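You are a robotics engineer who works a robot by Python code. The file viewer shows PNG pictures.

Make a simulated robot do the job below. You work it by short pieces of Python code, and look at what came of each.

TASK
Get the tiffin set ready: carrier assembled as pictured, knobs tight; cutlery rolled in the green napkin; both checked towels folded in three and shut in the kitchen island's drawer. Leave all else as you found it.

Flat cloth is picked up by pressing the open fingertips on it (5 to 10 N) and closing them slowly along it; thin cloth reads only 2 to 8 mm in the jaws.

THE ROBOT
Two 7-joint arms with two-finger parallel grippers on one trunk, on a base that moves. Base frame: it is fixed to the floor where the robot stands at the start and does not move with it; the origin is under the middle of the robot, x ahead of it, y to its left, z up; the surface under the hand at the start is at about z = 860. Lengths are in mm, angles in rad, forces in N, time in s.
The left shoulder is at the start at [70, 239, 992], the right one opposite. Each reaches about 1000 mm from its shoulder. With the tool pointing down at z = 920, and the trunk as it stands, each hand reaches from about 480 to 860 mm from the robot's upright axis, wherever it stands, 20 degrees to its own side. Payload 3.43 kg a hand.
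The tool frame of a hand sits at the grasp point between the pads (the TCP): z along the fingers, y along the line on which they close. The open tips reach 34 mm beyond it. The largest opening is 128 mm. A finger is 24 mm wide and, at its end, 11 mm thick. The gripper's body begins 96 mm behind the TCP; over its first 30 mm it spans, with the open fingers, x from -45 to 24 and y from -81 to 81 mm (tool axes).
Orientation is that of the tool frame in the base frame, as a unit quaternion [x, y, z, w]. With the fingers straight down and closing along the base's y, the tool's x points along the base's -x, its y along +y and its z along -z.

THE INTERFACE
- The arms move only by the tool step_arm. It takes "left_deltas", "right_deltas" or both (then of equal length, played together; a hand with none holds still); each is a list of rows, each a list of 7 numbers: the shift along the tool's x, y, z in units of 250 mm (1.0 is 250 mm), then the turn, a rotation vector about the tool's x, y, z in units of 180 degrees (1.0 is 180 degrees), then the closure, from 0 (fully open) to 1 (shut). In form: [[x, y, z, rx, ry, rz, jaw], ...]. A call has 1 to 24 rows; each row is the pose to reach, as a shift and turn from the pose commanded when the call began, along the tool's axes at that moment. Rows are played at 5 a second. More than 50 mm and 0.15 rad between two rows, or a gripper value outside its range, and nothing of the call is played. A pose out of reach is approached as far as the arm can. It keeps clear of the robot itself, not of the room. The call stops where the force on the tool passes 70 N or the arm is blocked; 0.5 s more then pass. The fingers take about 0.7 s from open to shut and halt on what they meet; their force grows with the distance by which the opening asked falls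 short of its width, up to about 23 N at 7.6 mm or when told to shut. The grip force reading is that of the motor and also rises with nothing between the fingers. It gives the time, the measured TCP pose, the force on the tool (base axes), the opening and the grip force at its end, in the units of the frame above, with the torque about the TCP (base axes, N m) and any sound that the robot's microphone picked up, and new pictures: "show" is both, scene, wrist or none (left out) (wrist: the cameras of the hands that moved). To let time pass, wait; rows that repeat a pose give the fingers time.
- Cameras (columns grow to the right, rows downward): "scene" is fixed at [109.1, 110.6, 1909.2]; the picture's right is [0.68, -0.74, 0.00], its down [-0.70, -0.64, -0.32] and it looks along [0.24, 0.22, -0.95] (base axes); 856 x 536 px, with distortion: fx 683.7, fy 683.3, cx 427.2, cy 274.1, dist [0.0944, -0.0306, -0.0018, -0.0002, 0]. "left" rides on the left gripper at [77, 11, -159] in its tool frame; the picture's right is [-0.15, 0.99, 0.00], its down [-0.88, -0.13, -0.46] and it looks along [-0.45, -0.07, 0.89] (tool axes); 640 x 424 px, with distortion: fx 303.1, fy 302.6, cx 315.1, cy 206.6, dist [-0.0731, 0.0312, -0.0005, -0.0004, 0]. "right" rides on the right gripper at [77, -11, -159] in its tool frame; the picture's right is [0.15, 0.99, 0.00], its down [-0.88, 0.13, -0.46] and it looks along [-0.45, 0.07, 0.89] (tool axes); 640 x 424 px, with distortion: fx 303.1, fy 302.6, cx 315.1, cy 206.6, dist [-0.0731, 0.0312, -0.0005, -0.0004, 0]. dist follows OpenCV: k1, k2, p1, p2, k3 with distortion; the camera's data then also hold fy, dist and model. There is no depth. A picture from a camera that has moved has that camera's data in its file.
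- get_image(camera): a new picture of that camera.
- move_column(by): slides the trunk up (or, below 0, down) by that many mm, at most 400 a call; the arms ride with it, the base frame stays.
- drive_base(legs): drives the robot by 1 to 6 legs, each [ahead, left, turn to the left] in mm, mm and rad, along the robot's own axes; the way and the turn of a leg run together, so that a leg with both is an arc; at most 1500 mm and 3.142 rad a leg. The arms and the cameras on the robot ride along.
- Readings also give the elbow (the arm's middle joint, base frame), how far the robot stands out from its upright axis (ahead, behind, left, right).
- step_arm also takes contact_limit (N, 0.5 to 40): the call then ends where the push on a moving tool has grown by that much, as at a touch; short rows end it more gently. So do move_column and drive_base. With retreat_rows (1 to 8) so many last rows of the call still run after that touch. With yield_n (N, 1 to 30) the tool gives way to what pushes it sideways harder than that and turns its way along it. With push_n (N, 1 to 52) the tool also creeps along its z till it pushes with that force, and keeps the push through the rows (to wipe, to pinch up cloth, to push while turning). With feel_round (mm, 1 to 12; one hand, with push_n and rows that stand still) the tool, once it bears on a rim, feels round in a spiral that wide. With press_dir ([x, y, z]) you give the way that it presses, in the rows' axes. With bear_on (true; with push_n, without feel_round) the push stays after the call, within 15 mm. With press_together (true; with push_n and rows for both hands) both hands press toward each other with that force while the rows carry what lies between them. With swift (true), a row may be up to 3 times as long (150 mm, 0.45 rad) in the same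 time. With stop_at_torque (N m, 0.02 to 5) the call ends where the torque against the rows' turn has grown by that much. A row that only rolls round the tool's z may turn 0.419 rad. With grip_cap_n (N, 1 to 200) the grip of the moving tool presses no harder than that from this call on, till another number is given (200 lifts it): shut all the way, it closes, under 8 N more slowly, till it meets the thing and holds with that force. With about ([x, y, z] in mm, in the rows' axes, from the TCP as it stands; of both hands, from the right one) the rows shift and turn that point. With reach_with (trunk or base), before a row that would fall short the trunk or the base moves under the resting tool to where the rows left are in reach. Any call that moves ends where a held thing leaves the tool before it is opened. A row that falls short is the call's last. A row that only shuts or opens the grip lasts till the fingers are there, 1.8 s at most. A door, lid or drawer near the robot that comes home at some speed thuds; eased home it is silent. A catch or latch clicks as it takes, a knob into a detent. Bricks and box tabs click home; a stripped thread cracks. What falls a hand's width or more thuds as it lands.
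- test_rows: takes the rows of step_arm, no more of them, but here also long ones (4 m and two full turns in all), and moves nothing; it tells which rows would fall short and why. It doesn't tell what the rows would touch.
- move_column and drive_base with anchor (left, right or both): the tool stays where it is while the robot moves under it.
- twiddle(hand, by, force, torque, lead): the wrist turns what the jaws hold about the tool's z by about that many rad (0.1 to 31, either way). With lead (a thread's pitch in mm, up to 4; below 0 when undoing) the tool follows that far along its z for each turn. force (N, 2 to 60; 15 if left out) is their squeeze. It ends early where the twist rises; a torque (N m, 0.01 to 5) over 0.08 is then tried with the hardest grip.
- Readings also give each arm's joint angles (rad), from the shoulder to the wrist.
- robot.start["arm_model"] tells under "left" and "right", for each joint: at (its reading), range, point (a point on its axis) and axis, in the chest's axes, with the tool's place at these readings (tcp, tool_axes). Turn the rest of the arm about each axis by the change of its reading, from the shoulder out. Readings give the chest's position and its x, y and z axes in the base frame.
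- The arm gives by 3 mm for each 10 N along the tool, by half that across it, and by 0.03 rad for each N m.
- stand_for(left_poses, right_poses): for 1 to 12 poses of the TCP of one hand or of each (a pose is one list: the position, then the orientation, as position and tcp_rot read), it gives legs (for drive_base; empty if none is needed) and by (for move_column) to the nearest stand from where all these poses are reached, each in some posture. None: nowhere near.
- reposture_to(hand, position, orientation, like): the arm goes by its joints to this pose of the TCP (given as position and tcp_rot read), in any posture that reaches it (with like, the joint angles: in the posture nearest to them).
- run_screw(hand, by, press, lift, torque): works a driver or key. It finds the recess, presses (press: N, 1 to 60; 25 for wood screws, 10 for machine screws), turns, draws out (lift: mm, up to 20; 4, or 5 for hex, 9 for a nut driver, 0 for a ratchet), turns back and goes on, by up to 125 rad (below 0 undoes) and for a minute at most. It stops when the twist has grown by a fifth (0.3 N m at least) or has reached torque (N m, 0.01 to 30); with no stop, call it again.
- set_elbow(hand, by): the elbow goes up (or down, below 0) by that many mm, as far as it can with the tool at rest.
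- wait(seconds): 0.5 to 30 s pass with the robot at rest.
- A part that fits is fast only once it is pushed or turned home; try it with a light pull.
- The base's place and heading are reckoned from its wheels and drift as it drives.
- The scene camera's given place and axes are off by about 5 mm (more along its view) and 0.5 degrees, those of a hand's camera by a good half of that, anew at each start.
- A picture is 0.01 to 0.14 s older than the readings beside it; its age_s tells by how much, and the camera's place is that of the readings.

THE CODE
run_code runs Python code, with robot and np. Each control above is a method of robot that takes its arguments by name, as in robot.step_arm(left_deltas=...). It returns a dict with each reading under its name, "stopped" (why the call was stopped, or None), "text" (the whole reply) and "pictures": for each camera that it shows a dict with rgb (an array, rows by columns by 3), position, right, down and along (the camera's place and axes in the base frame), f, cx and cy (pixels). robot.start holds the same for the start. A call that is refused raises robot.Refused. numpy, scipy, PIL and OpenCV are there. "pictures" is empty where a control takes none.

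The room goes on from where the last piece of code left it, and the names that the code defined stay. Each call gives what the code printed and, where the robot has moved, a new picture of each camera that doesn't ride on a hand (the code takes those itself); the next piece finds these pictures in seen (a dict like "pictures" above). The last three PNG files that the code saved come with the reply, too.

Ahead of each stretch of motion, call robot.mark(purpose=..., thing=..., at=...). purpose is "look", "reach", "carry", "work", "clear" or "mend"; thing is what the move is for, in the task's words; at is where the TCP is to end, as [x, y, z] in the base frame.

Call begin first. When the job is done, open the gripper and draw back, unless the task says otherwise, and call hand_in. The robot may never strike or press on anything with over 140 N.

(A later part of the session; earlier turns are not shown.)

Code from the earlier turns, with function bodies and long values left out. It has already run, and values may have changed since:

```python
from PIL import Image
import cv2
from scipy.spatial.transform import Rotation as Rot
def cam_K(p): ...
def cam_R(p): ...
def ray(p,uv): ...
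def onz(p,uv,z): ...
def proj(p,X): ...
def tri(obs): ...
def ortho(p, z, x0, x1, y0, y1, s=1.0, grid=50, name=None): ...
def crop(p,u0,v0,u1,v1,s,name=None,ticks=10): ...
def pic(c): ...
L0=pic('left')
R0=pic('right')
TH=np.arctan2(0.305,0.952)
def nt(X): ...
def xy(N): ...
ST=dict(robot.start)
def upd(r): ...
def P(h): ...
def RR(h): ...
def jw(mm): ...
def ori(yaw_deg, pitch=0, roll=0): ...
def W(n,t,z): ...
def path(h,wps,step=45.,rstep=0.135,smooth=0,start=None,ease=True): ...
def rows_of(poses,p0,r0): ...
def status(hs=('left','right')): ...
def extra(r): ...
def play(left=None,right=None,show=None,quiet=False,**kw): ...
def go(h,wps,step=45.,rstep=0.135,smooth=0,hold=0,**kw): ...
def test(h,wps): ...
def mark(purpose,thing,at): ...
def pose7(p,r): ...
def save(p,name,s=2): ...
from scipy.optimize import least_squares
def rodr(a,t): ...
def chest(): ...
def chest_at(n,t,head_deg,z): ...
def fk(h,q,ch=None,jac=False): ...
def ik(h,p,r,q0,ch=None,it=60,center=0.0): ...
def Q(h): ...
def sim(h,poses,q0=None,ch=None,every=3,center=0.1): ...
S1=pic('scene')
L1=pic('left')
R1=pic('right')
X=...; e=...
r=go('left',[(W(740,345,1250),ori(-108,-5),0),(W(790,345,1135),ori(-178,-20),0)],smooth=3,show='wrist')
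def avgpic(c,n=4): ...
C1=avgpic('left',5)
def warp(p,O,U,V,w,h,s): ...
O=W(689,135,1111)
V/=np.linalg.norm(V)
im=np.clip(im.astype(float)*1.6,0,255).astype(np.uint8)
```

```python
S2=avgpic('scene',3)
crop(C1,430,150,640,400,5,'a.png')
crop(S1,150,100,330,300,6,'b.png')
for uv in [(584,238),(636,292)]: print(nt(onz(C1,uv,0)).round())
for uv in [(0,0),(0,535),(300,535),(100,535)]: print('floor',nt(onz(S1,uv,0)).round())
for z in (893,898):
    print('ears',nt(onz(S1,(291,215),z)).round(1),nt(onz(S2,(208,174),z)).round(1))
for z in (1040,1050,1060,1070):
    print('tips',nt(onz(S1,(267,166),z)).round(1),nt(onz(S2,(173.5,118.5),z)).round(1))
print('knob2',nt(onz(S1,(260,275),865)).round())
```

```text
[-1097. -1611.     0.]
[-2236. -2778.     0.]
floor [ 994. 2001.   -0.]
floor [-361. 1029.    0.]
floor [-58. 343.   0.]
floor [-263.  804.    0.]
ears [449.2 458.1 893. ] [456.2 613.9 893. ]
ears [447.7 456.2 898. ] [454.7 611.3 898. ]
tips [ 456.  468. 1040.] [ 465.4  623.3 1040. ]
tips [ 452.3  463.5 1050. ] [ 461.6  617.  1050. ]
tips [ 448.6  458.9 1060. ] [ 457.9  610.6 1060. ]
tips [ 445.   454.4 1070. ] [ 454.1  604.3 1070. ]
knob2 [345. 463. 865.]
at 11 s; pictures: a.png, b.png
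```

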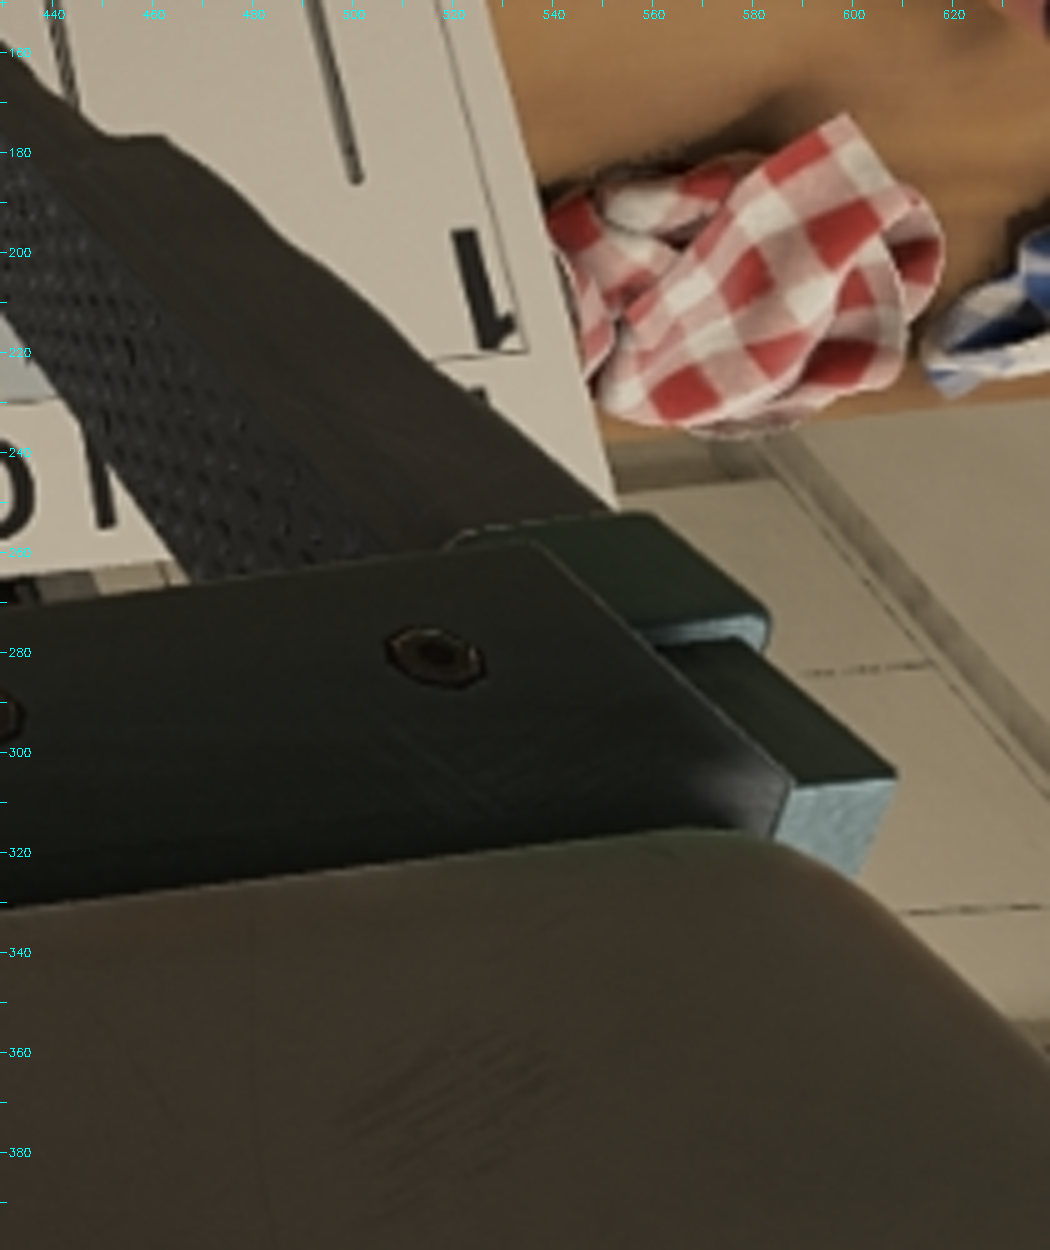

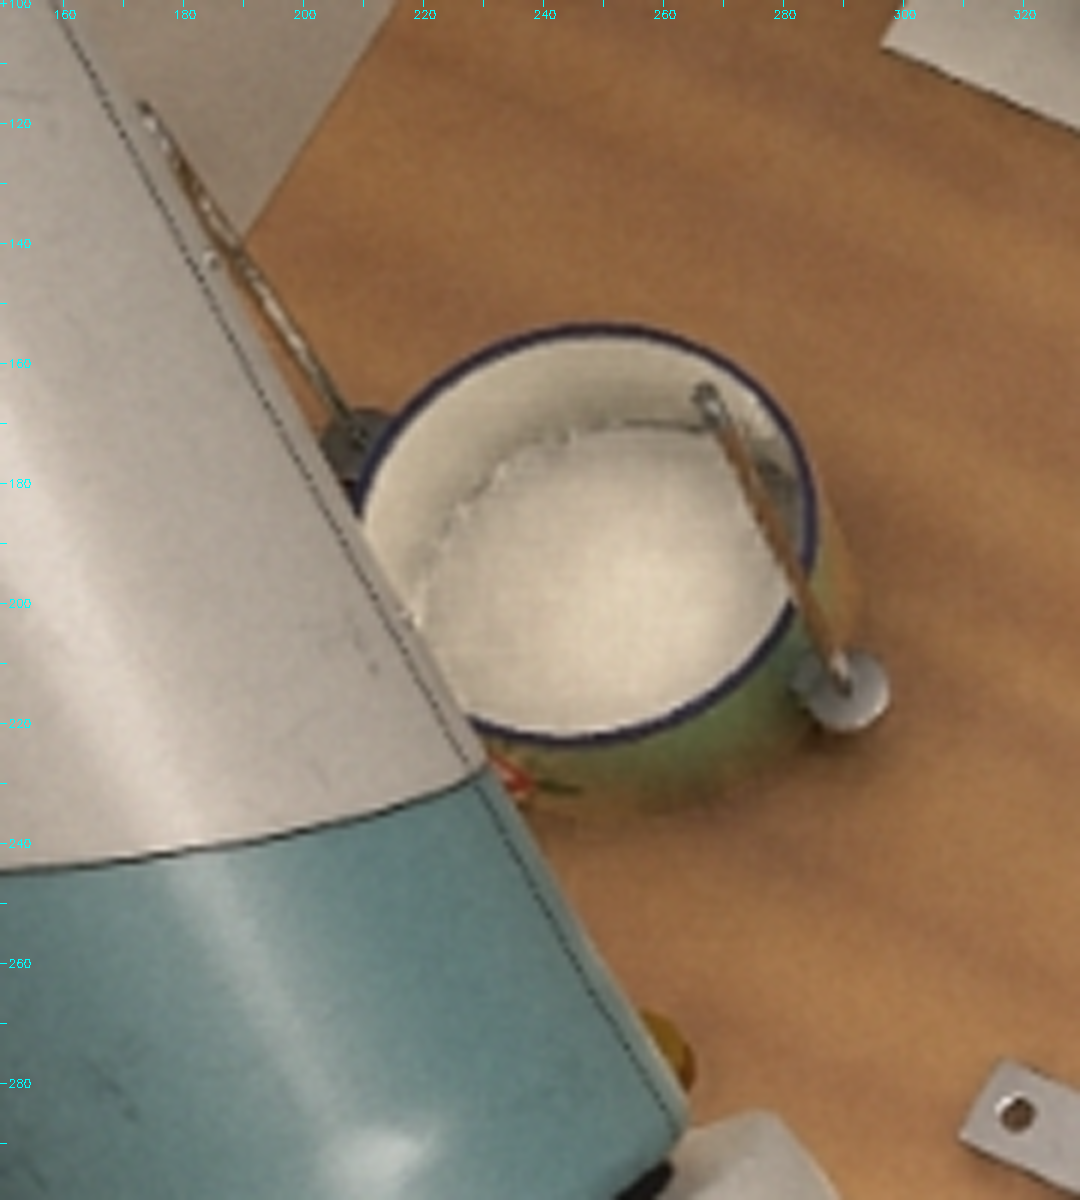

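```python
chA=chest_at(-100,270,0,1290)
wl=[(W(735,325,1250),ori(-135,-15),0),(W(548,234,1185),ori(-68,-35),0)]
ql,_=sim('left',path('left',wl,smooth=3),every=5)
test('left',wl)
T,Rm,_=fk('right',Q('right'),chA);st=(T,Rot.from_matrix(Rm),0)
ps=path('right',[(W(581,-247,1000),ori(-55),0),(W(581,-247,915),None,0),(W(581,-200,1050),None,0),(W(487,300,1150),ori(35),0),(W(487,485,1150),None,0),(W(487,485,965),None,0),(W(487,485,1130),None,0),(W(530,5,1000),ori(35),0),(W(530,5,915),ori(35),0),(W(365,290,900),ori(90),0)],start=st)
sim('right',ps,ch=chA,every=5)
```

```text
0 [ 1.78  0.8  -1.86  0.7   1.86 -1.93 -2.87] err 0.0 marg 0.08 elb [ 530.  382. 1349.]
5 [ 1.94  0.98 -1.77  1.05  1.94 -1.92 -2.09] err 0.0 marg 0.08 elb [ 482.  454. 1381.]
10 [ 1.9   1.29 -1.58  1.61  2.04 -1.68 -1.17] err 0.0 marg 0.33 elb [ 401.  546. 1339.]
15 [ 1.64  1.58 -1.35  2.18  1.93 -1.25 -0.35] err 0.0 marg 0.34 elb [ 299.  606. 1300.]
17 [ 1.57  1.61 -1.29  2.25  1.88 -1.19 -0.23] err 0.0 marg 0.26 elb [ 286.  611. 1300.]
every row is in reach
0 [ 2.2   0.19 -1.8   1.26 -0.96  1.68 -2.05] err 0.0 marg 0.33 elb [ 316.  -23. 1535.]
5 [ 2.01  0.59 -1.81  1.55 -1.21  1.59 -1.83] err 0.0 marg 0.42 elb [ 308. -183. 1442.]
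10 [ 1.76  0.86 -1.77  1.47 -1.44  1.53 -1.83] err 0.0 marg 0.48 elb [ 265. -275. 1342.]
15 [ 1.43  0.91 -1.66  1.13 -1.57  1.36 -1.96] err 0.0 marg 0.65 elb [ 253. -289. 1248.]
20 [ 1.63  0.89 -1.67  1.39 -1.52  1.54 -1.84] err 0.0 marg 0.47 elb [ 261. -284. 1306.]
25 [ 1.75  0.64 -1.72  1.66 -1.43  1.52 -2.01] err 0.0 marg 0.49 elb [ 323. -202. 1352.]
30 [ 1.82  0.24 -1.69  1.58 -1.32  1.51 -2.36] err 0.0 marg 0.49 elb [ 378.  -40. 1393.]
35 [ 1.78 -0.26 -1.67  1.04 -1.32  1.55 -2.46] err 0.0 marg 0.14 elb [ 364.  170. 1372.]
40 [ 1.57 -0.26 -1.7   1.07 -1.51  1.46 -2.43] err 0.0 marg 0.15 elb [ 373.  169. 1286.]
45 [ 1.74 -0.   -1.69  1.36 -1.38  1.49 -2.41] err 0.0 marg 0.4 elb [ 389.   61. 1359.]
50 [ 1.66  0.46 -1.74  1.67 -1.5   1.44 -2.56] err 0.0 marg 0.44 elb [ 363. -134. 1322.]
55 [ 1.49  0.73 -1.75  1.63 -1.65  1.34 -2.84] err 0.0 marg 0.16 elb [ 304. -234. 1257.]
60 [ 1.49  0.47 -1.88  1.88 -1.75  1.26 -2.88] err 0.0 marg 0.12 elb [ 360. -139. 1249.]
63 [ 1.52  0.19 -1.96  1.91 -1.75  1.21 -2.95] err 0.0 marg 0.05 elb [ 392.  -24. 1259.]
at 11 s; pictures: scene
```

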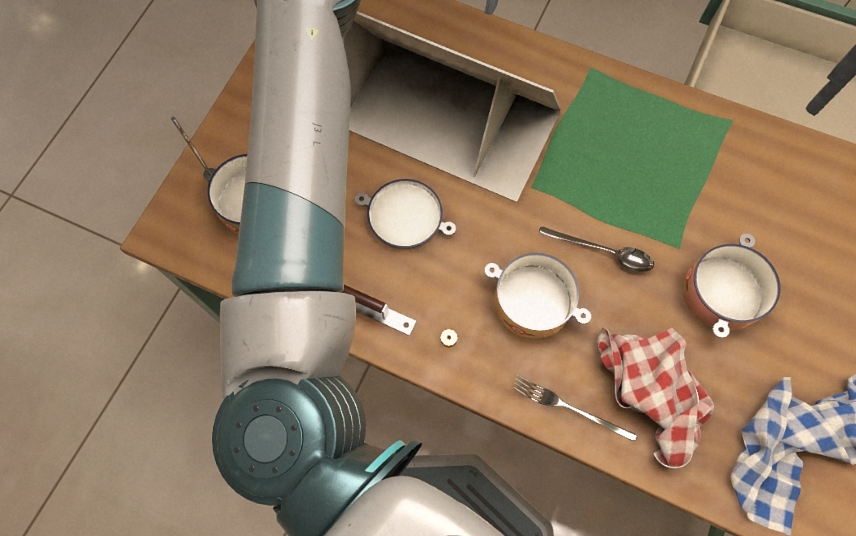

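```python
def base_nt():
    x,y,h=ST['robot x, y, heading'];v=nt([x,y,0]);return v[0],v[1],np.degrees(h-TH)
def leg_to(n,t,head,frm=None):
    n0,t0,h0=frm if frm else base_nt()
    d=Rot.from_euler('z',-np.radians(h0)).apply([n-n0,t-t0,0])[:2];th=np.radians(head-h0)
    if abs(th)>1e-4:
        V=np.array([[np.sin(th),-(1-np.cos(th))],[1-np.cos(th),np.sin(th)]])/th;d=np.linalg.solve(V,d)
    return [float(d[0]),float(d[1]),float(th)]
def drive(legs,**kw):
    r=upd(robot.drive_base(legs=legs,**kw));extra(r);print('base',np.round(base_nt(),1),r['stopped'],ST['stands out']);return r
mark('clear','picture of the carrier',wl[-1][0])
r=go('left',wl,smooth=3,show='wrist');L2=r['pictures']['left'];S3=pic('scene')
mark('reach','pink tin',W(581,-247,915))
r=drive([leg_to(-100,270,0)]);status()
S4=avgpic('scene',2);L3=avgpic('left',3);R2=avgpic('right',3)
save(L2,'a.png');save(L3,'b.png');save(R2,'c.png');print(S4['position'])
```

```text
>> left joints allow a turn about the tool's z of: [2.793, -3.142]
left nt [ 547.9  233.6 1185.4] ypr [-68.  -35.2  -0.2] F [-0.7 -1.1  0.3] T [0.16, 0.04, 0.06] open 128.0 grip 0.0 q [2.3, 1.616, -1.988, 2.26, 1.873, -1.227, -0.211] elb [ 287.  611. 1289.]
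base [-9.630e+01  2.647e+02  1.000e-01] None [670.0, 300.0, 740.0, 330.0]
left nt [ 349.5  660.8 1184.8] ypr [-49.8 -34.9  -0.3] F [-0.6 -0.  -0.2] T [-0.07, -0.08, 0.0] open 128.0 grip 0.2 q [2.299, 1.613, -1.988, 2.258, 1.871, -1.229, -0.209] elb [ -15.  938. 1290.]
right nt [ 517.2  291.  1376.4] ypr [0.3 0.2 0. ] F [-0.4  0.1 -0.4] T [-0.02, -0.06, -0.02] open 128.0 grip 0.0 q [2.238, 0.098, -1.822, 1.143, -0.901, 1.7, -2.136] elb [ 315.   22. 1551.]
[ 109.   110.6 1909.2]
at 18 s; pictures: scene, a.png, b.png, c.png
```

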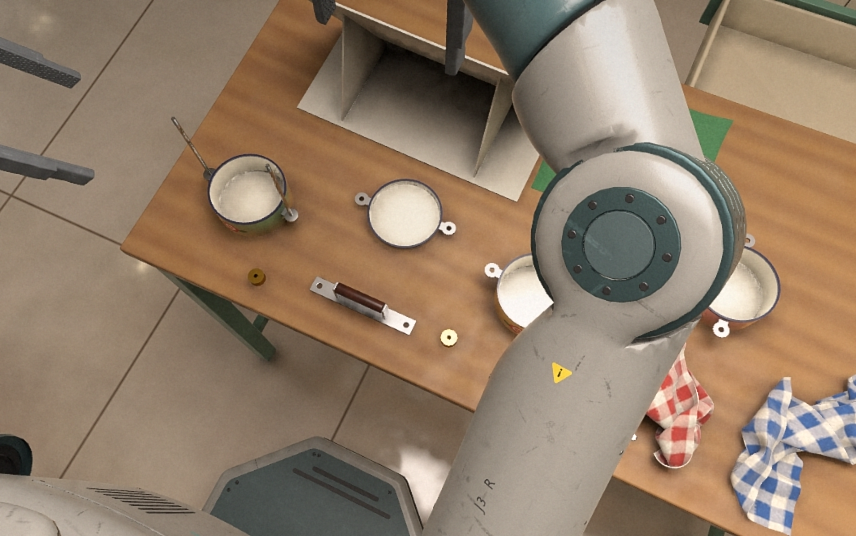

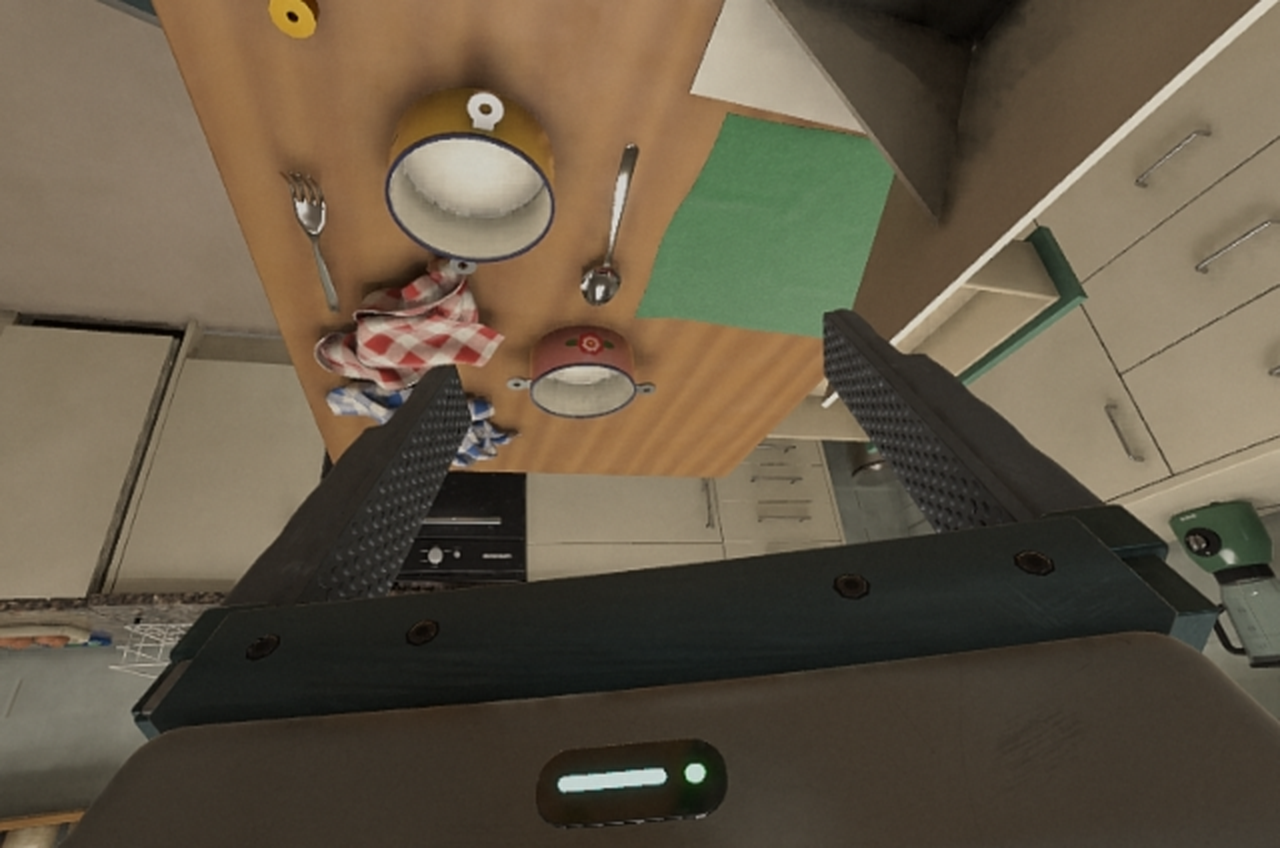

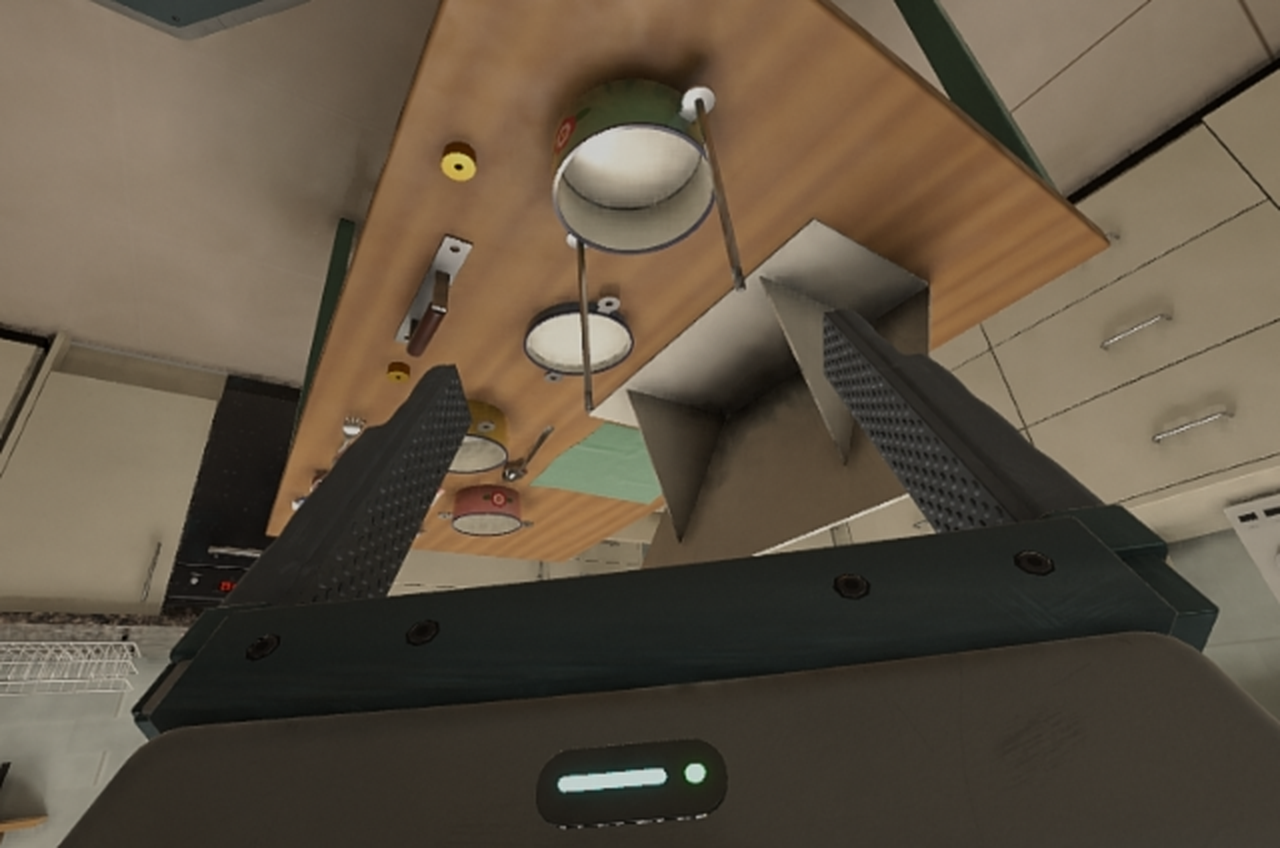

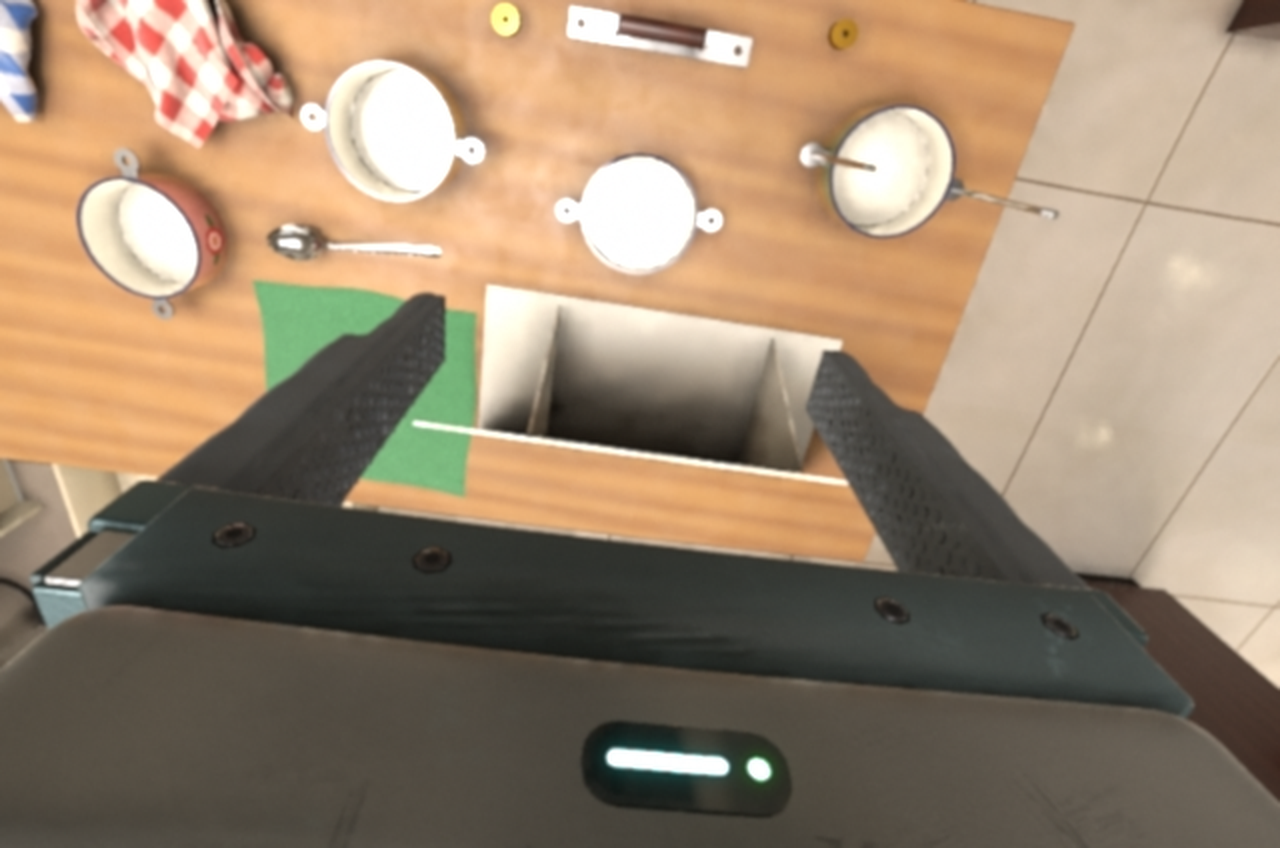

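```python
Sx=dict(S4)
V={'S0':(S1,'scene',0),'S4':(S4,'scene',0),'L0':(L0,'left',0),'L1':(L1,'left',0),'L2':(L2,'left',0),'R0':(R0,'right',0),'R1':(R1,'right',0),'L3':(L3,'left',1),'R2':(R2,'right',1)}
raw={'S0':dict(yelL=(984.5,540.5),yelR=(1166,631.5),pinkF=(1494.5,480.5),pinkN=(1442,658.5),lidL=(722,396.5),lidR=(897,456),knob1=(897.5,674.5),hL=(638.5,571),hR=(811.5,650),c_NL=(594,215),c_NR=(1034,402),c_napFR=(1465,240),c_napNR=(1360,496),c_napNL=(1063,375),c_napFL=(1181,136),c_tipR=(533.5,332)),
'S4':dict(knob2=(512,551),c_tipL=(347.5,237)),
'L0':dict(yelL=(232,229.5),yelR=(41,327),pinkF=(112,636),lidL=(642,76.5),lidR=(430,220),knob1=(144.5,6),c_NL=(998,121),c_napNR=(187,546)),
'L1':dict(yelL=(404,177),yelR=(283,238),pinkN=(198,359),pinkF=(287,457),lidL=(637,93),lidR=(514.5,174.5),knob1=(363,54),hR=(420,10),c_NL=(844,116),c_NR=(498,283),c_napFR=(443,543),c_napNR=(335,399),c_napNL=(505,315),c_napFL=(599,480)),
'L2':dict(yelL=(484.5,108),yelR=(464,265),pinkN=(517,384),pinkF=(647,389),knob1=(293,16),c_NR=(691,93),c_napNR=(636,316),c_napNL=(729,114)),
'R0':dict(pinkN=(538,202.5),pinkF=(603,450),yelR=(904,4),c_NR=(1130,247),c_napNR=(717,356),c_napNL=(1101,303)),
'R1':dict(pinkN=(580,162),pinkF=(615,310),yelR=(770,53),yelL=(937,37),lidR=(1016,80.5),lidL=(1180,38),c_NR=(925,192),c_napNR=(684,260),c_napNL=(912,227),c_napFR=(703,457)),
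'L3':dict(knob2=(458.5,166),hL=(454,248),lidL=(608,303),knob1=(398,376),c_NL=(814,220),c_tipL=(739,286),c_tipR=(589.5,406)),
'R2':dict(knob1=(505,19.5),knob2=(844,33.5),hR=(581,23),hL=(738,51),yelR=(312,117),yelL=(471.5,150.5),lidR=(567,210),lidL=(710.5,220),pinkN=(126,160),pinkF=(163,309),c_NR=(488,285),c_NL=(841,340),c_napNR=(255,281),c_napNL=(475,312),c_napFL=(464,494),c_tipR=(871,168),c_tipL=(1053,214))}
def symc(p,uv,rad=4,rng=2.0):
    g=p['rgb'].astype(np.float32)[...,1:].mean(2)
    a=np.arange(-rad,rad+.01,.5);A,B=np.meshgrid(a,a);m=A*A+B*B<=rad*rad;A=A[m][None].astype(np.float32);B=B[m][None].astype(np.float32)
    from scipy.ndimage import map_coordinates as mc
    def cost(c):
        f=mc(g,[c[1]+B,c[0]+A],order=1,mode='nearest');h=mc(g,[c[1]-B,c[0]-A],order=1,mode='nearest')
        return ((f-h)**2).mean()/(f.var()+5)
    best=np.array(uv,float)
    for st,rr in((.4,rng),(.1,.4)):
        cs=[best+[i,j] for i in np.arange(-rr,rr+.01,st) for j in np.arange(-rr,rr+.01,st)]
        best=cs[int(np.argmin([cost(c) for c in cs]))]
    return best
def tiles(items,name,half=10,s=7,cols=12):
    T=[]
    for lab,p,uv in items:
        M=np.array([[s,0,half*s-uv[0]*s],[0,s,half*s-uv[1]*s]],float)
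        im=cv2.warpAffine(p['rgb'],M,(2*half*s,2*half*s),flags=cv2.INTER_CUBIC)
        c=half*s
        for a,b in(((c-9,c),(c-3,c)),((c+3,c),(c+9,c)),((c,c-9),(c,c-3)),((c,c+3),(c,c+9))):cv2.line(im,a,b,(255,0,255),1)
        cv2.putText(im,lab,(2,12),0,.4,(0,255,255),1);im[-1]=0;im[:,-1]=0;T.append(im)
    while len(T)%cols:T.append(T[0]*0)
    Image.fromarray(np.vstack([np.hstack(T[i:i+cols]) for i in range(0,len(T),cols)])).save(name)
OBS={}
for v,d in raw.items():
    for k,uv in d.items():
        uv=(np.array(uv,float)+.5)/2-.5
        if not k.startswith('c_'): uv=symc(V[v][0],uv,3.5,1.2)
        OBS[v,k]=uv
tiles([(v+' '+k,V[v][0],uv) for (v,k),uv in OBS.items()],'t.png')
```

```text
at 18 s; pictures: t.png
```

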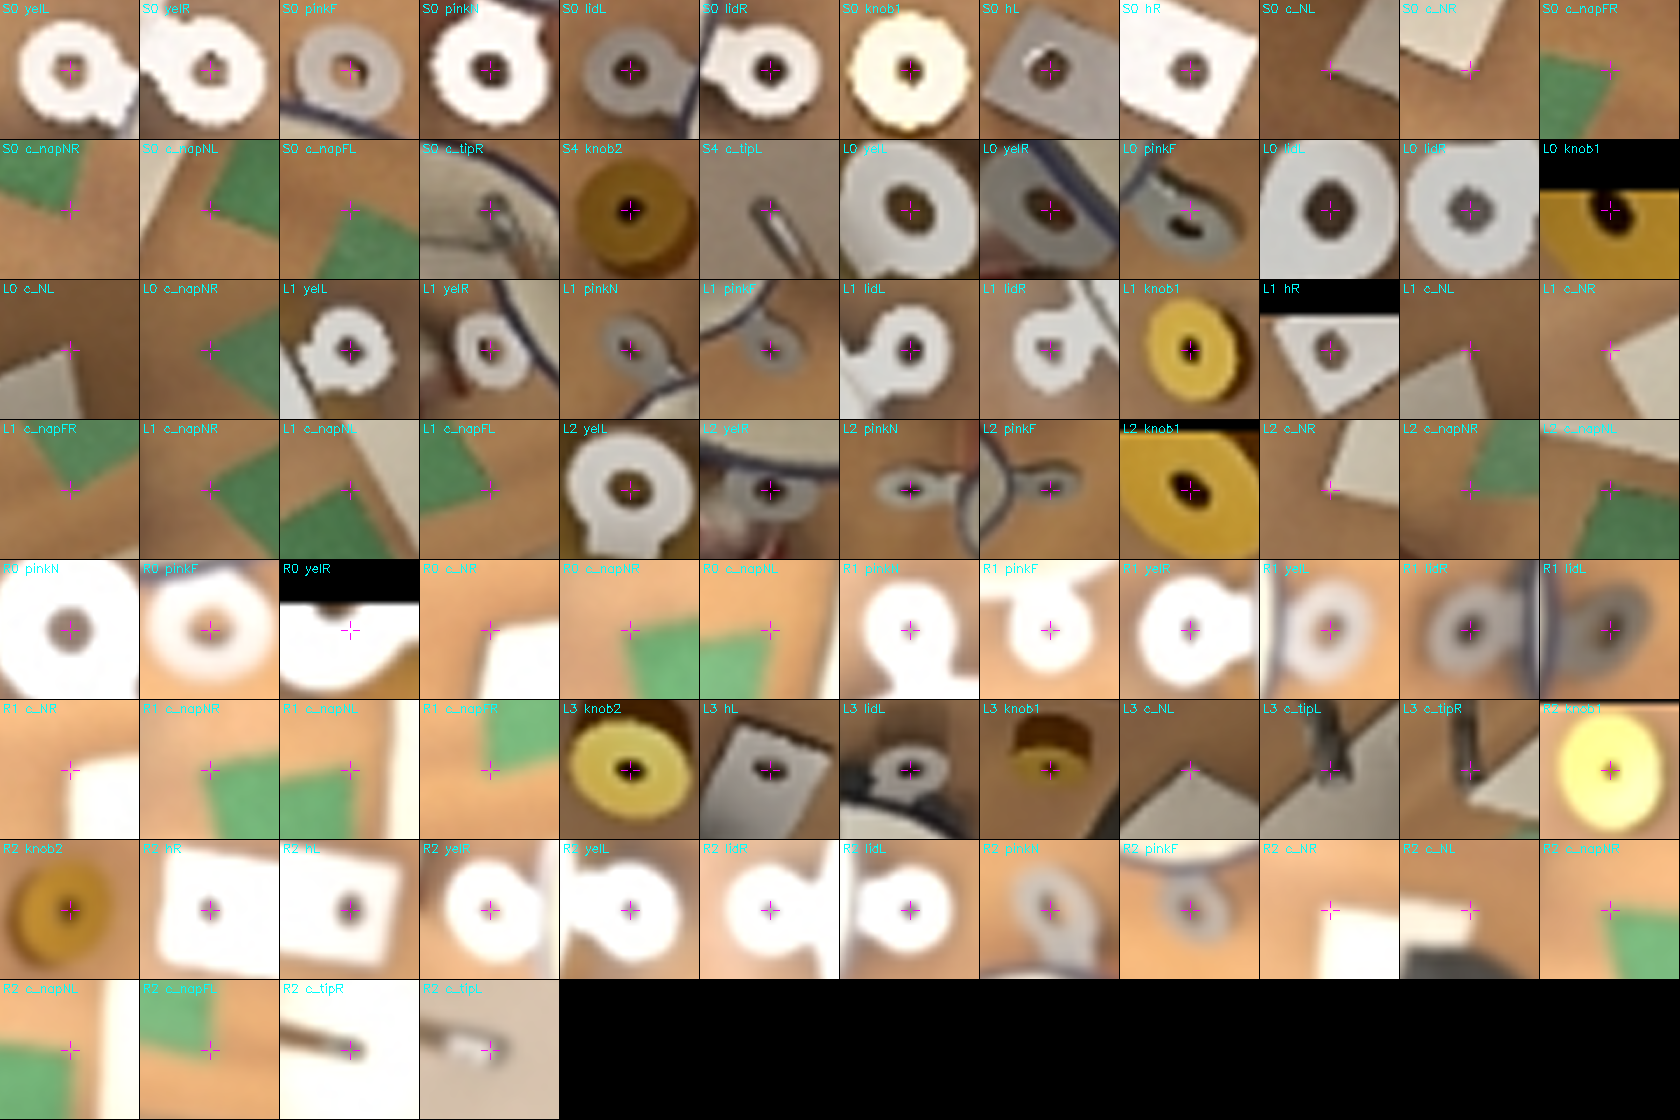

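```python
del OBS['R0','yelR'];del OBS['L3','knob1'];OBS['L0','pinkF']+=[-.5,2.2]
CAL={'left':np.zeros(6),'right':np.zeros(6),'scene':np.zeros(6)};EP={0:np.zeros(3),1:np.zeros(3)};EPOCH=1
def adj(p,c,e=None,n=None):
    q=dict(p);R=cam_R(p).T  # cam->world
    pos=np.array(p['position'])+R@c[:3];R=R@Rot.from_rotvec(c[3:]/1000).as_matrix()
    if n is not None: pos=pos+n[:3];R=Rot.from_rotvec(n[3:]/1000).as_matrix()@R
    if e is not None:
        Rz=rodr(np.array([0,0,1.]),e[2]/1000);pos=Rz@pos+[e[0],e[1],0];R=Rz@R
    q['position']=pos;q['right'],q['down'],q['along']=R.T;return q
def inv_e(e):
    Rz=rodr(np.array([0,0,1.]),-e[2]/1000);t=-Rz@[e[0],e[1],0];return np.array([t[0],t[1],-e[2]])
def fix(p,cam,ep=None):
    """calibrated camera in the present told frame"""
    ep=EPOCH if ep is None else ep
    q=adj(p,CAL[cam],None if cam=='scene' else EP[ep])
    return adj(q,np.zeros(6),inv_e(EP[EPOCH]))
PT={}
def bundle(verbose=True):
    pts=sorted({k for v,k in OBS if sum(1 for a,b in OBS if b==k)>1});vs=sorted({v for v,k in OBS});hv=[v for v in vs if V[v][1]!='scene'];eps=[e for e in EP if e]
    X0=[PT[k] if k in PT else tri([(V[v][0],OBS[v,k]) for v in vs if (v,k) in OBS])[0] for k in pts]
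    x0=np.r_[CAL['left'],CAL['right'],CAL['scene'],np.concatenate([EP[e] for e in eps]),np.zeros(6*len(hv)),np.ravel(X0)]
    by={v:[k for k in pts if (v,k) in OBS] for v in vs}
    def un(x):
        c=dict(left=x[:6],right=x[6:12],scene=x[12:18]);i=18;E={0:np.zeros(3)}
        for e in eps:E[e]=x[i:i+3];i+=3
        N={}
        for v in hv:N[v]=x[i:i+6];i+=6
        return c,E,N,dict(zip(pts,x[i:].reshape(-1,3)))
    def res(x,full=False):
        c,E,N,X=un(x);r=[];D={}
        for v in vs:
            if not by[v]:continue
            p,cam,ep=V[v];q=adj(p,c[cam],None if cam=='scene' else E[ep],N.get(v))
            d=proj(q,[X[k] for k in by[v]])-[OBS[v,k] for k in by[v]]
            D.update({(v,k):dd for k,dd in zip(by[v],d)})
            r.append((d/np.array([.7 if k.startswith('c_') else .25 for k in by[v]])[:,None]).ravel())
        r+=[c['left']/[2,2,2,4,4,4],c['right']/[2,2,2,4,4,4],c['scene']/[5,5,8,9,9,9]]+[(E[e]-E[e-1])/[12,12,15] for e in eps]+[N[v]/[.6,.6,.6,1.5,1.5,1.5] for v in hv]
        return D if full else np.concatenate(r)
    s=least_squares(res,x0,loss='soft_l1',f_scale=2)
    c,E,N,X=un(s.x);CAL.update(c);EP.update(E);PT.update(X)
    D=res(s.x,True);sd=np.sqrt(np.diag(np.linalg.inv(s.jac.T@s.jac)))
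    print('rms px',np.sqrt(np.mean([d@d for d in D.values()])).round(2),[(k,d.round(1)) for k,d in D.items() if np.linalg.norm(d)>1])
    print({k:v.round(1) for k,v in c.items()},{k:v.round(1) for k,v in E.items()},'sd',sd[:21].round(1))
    if verbose:
        for k in pts: print(k,nt(pt(k)).round(1))
def pt(k):
    e=inv_e(EP[EPOCH]);return rodr(np.array([0,0,1.]),e[2]/1000)@PT[k]+[e[0],e[1],0]
bundle()
for a,b in(('yelL','yelR'),('pinkF','pinkN'),('lidL','lidR'),('hL','hR'),('c_tipL','c_tipR')):
    d=nt(pt(a))-nt(pt(b));print(a,np.linalg.norm(d).round(1),np.degrees(np.arctan2(d[1],d[0])).round(1),nt((pt(a)+pt(b))/2).round(1))
```

```text
rms px 0.36 [(('S0', 'c_napNR'), array([-1.2, -0.4]))]
{'left': array([-3. , -2.9, -6.2,  2. , -1.4, -1.2]), 'right': array([-1.5,  0.5, -1.8,  2.8,  1.7,  2.1]), 'scene': array([ 3. , -0.2,  0.4,  1.3, -4.6,  1.2])} {0: array([0., 0., 0.]), 1: array([-0.1,  0.8, -2.8])} sd [1.3 1.5 1.6 2.  2.  2.3 1.6 1.5 1.5 2.3 2.  2.3 2.6 3.1 2.3 2.8 2.3 2.4
 1.7 1.6 2. ]
c_NL [643.3 562.7 862.1]
c_NR [640.3 143.7 860.5]
c_napFL [932.9 126.1 860.3]
c_napFR [ 931.3 -129.9  861.9]
c_napNL [675.6 131.8 859.4]
c_napNR [ 673.4 -125.   860.3]
c_tipL [ 457.9  615.8 1057.4]
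c_tipR [ 449.7  463.2 1056.8]
hL [368.9 373.  863.9]
hR [369.1 219.5 863.8]
knob1 [377.1 149.2 873.6]
knob2 [338.8 470.2 873.6]
lidL [530.9 378.8 872.7]
lidR [544.  225.5 872.2]
pinkF [ 705.2 -206.2  906.2]
pinkN [ 551.6 -213.   906.4]
yelL [495.5 130.7 905.6]
yelR [486.1 -23.  905.5]
yelL 154.0 86.5 [490.8  53.9 905.6]
pinkF 153.8 2.5 [ 628.4 -209.6  906.3]
lidL 153.9 94.9 [537.4 302.2 872.4]
hL 153.5 90.1 [369.  296.2 863.8]
c_tipL 152.9 86.9 [ 453.8  539.5 1057.1]
at 18 s; pictures: none, as the robot has not moved
```

```python
def draw(p,lines,box,s,name=None,col=(255,0,255)):
    u0,v0,u1,v1=box;im=crop(p,u0,v0,u1,v1,s)
    for L in lines:
        uv=(proj(p,np.atleast_2d(L))-[u0,v0]+.5)*s-.5
        if len(uv)==1: cv2.drawMarker(im,tuple(int(round(a)) for a in uv[0]),col,cv2.MARKER_CROSS,9,1)
        else: cv2.polylines(im,[np.round(uv*16).astype(np.int32)],False,col,1,cv2.LINE_AA,4)
    if name: Image.fromarray(im).save(name)
    return im
def circ(c,r,z=None,n=90):
    a=np.linspace(0,2*np.pi,n);return np.c_[c[0]+r*np.cos(a),c[1]+r*np.sin(a),np.full(n,c[2] if z is None else z)]
from scipy.ndimage import map_coordinates as mc
def samp(img,uv): return mc(img,[uv[:,1],uv[:,0]],order=1,mode='nearest')
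cy=(pt('yelL')+pt('yelR'))/2;cp_=(pt('pinkF')+pt('pinkN'))/2;cl=(pt('lidL')+pt('lidR'))/2;cg=(pt('c_tipL')+pt('c_tipR'))/2
FV={v:fix(*V[v]) for v in V}
for nm,c,vs,zs in(('yel',cy,['S0','L0','L2','L1'],np.arange(905,925,.5)),('pink',cp_,['S0','L2','L1','R2'],np.arange(905,925,.5)),('lid',cl,['S0','L3','R1'],np.arange(865,885,.5)),('green',cg,['S4','L3','R2'],np.arange(905,925,.5))):
    G={v:FV[v]['rgb'][...,0].astype(float) for v in vs}
    best=min((sum(samp(G[v],proj(FV[v],circ(c,r,z))).mean() for v in vs),r,z) for r in np.arange(56,64,.25) for z in zs);print(nm,best)
a=draw(FV['L2'],[circ(cy,61,914),circ(cy,60,860)],(180,30,300,145),7)
b=draw(FV['L3'],[circ(cg,61,914),circ(cg,60,860)],(260,30,380,145),7)
Image.fromarray(np.hstack([a,b])).save('a.png')
crop(L3,180,60,340,210,8,'b.png')
```

```text
yel (np.float64(407.5898664599467), np.float64(61.0), np.float64(912.5))
pink (np.float64(433.4680749372096), np.float64(60.75), np.float64(913.0))
lid (np.float64(305.79768891549026), np.float64(61.25), np.float64(873.0))
green (np.float64(286.9728462635195), np.float64(61.25), np.float64(911.0))
at 18 s; pictures: a.png, b.png
```

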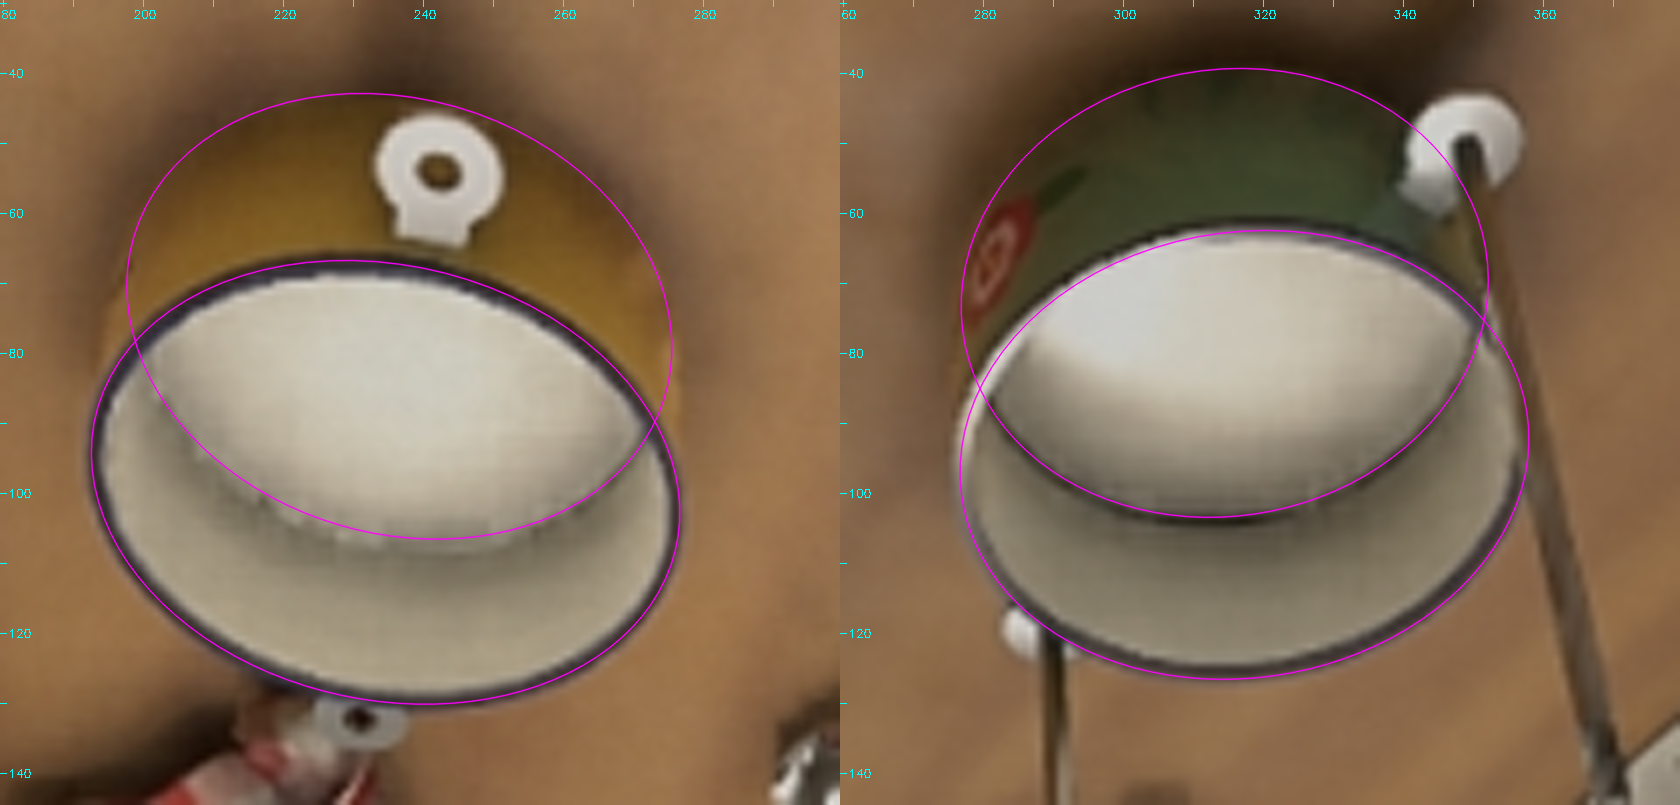

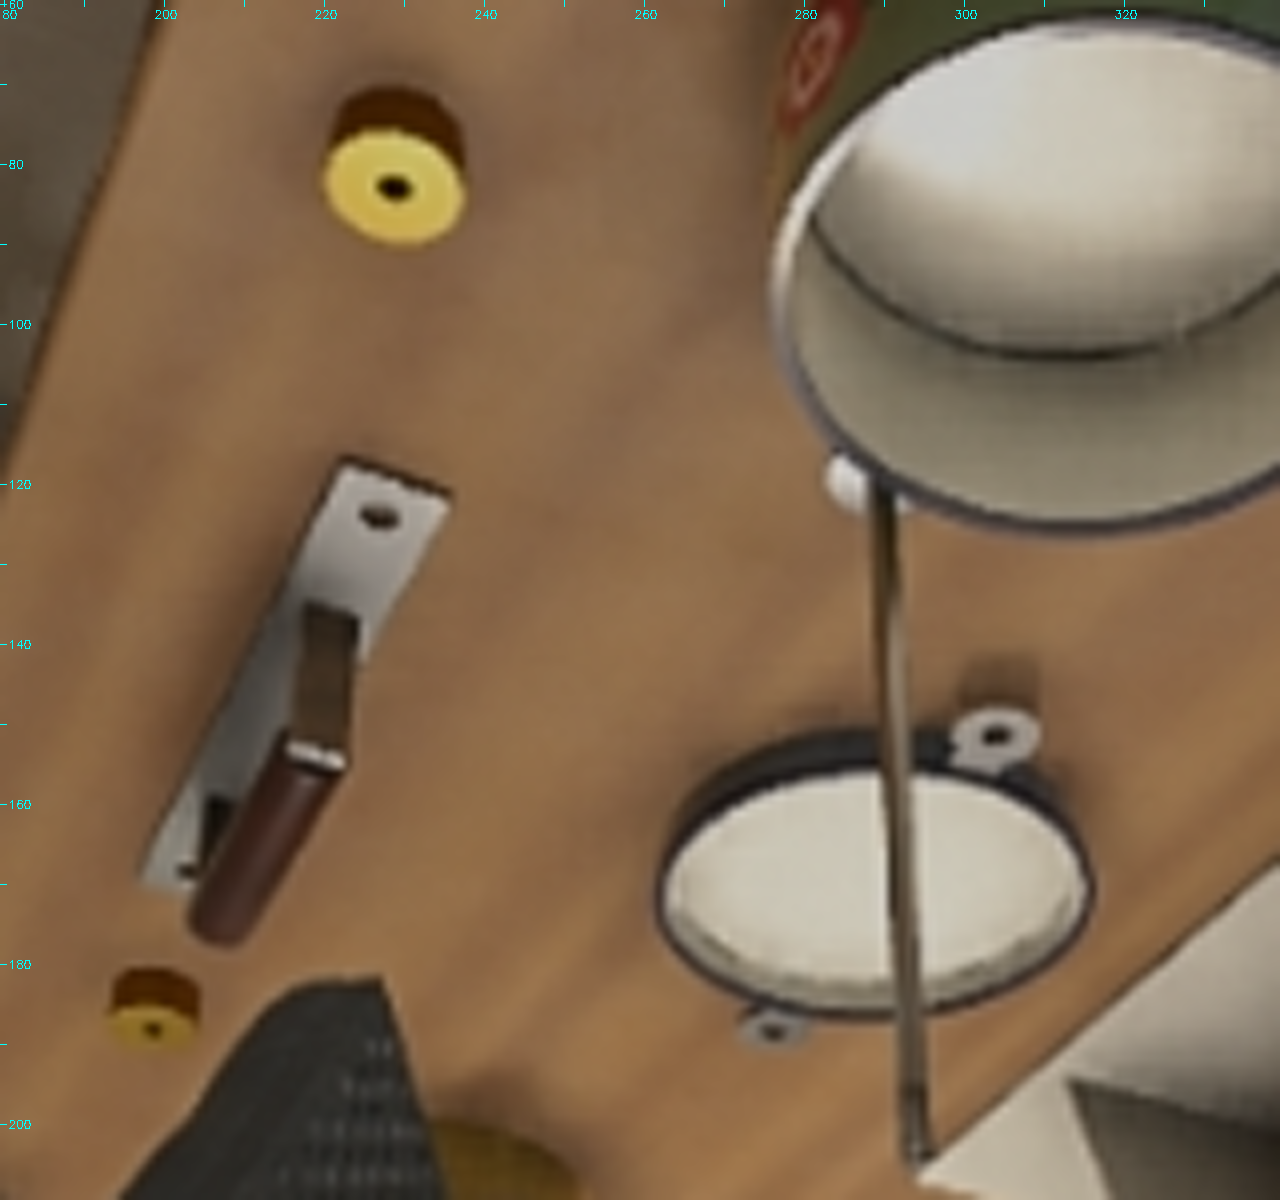

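```python
def yaxis(yaw): return W(-np.sin(np.radians(yaw)),np.cos(np.radians(yaw)),0)
UP=np.array([0,0,1.])
def atz(p,z): return np.array([p[0],p[1],z],float)
yaw=-52.5;g=atz(cp_-60.3*yaxis(yaw),917)
mark('reach','pink tin',g)
r=go('right',[(W(560,0,1200),ori(-30),jw(80)),(atz(g,1000),ori(yaw),jw(44))],smooth=3,hold=1)
R3=avgpic('right',3);save(R3,'a.png')
F=fix(R3,'right');draw(F,[circ(cp_,60.5,913),pt('pinkF'),pt('pinkN')],(200,0,640,300),3.5,'b.png')
```

```text
>> right joints allow a turn about the tool's z of: [5.061, -1.047]
right nt [ 579.1 -247.1 1002.1] ypr [-52.3  -0.3  -0.2] F [-0.1  0.1 -0.2] T [-0.04, -0.03, 0.0] open 44.2 grip 0.1 q [1.782, 0.918, -2.119, 1.225, -1.318, 1.26, -1.988] elb [ 253. -292. 1334.]
at 23 s; pictures: scene, a.png, b.png
```

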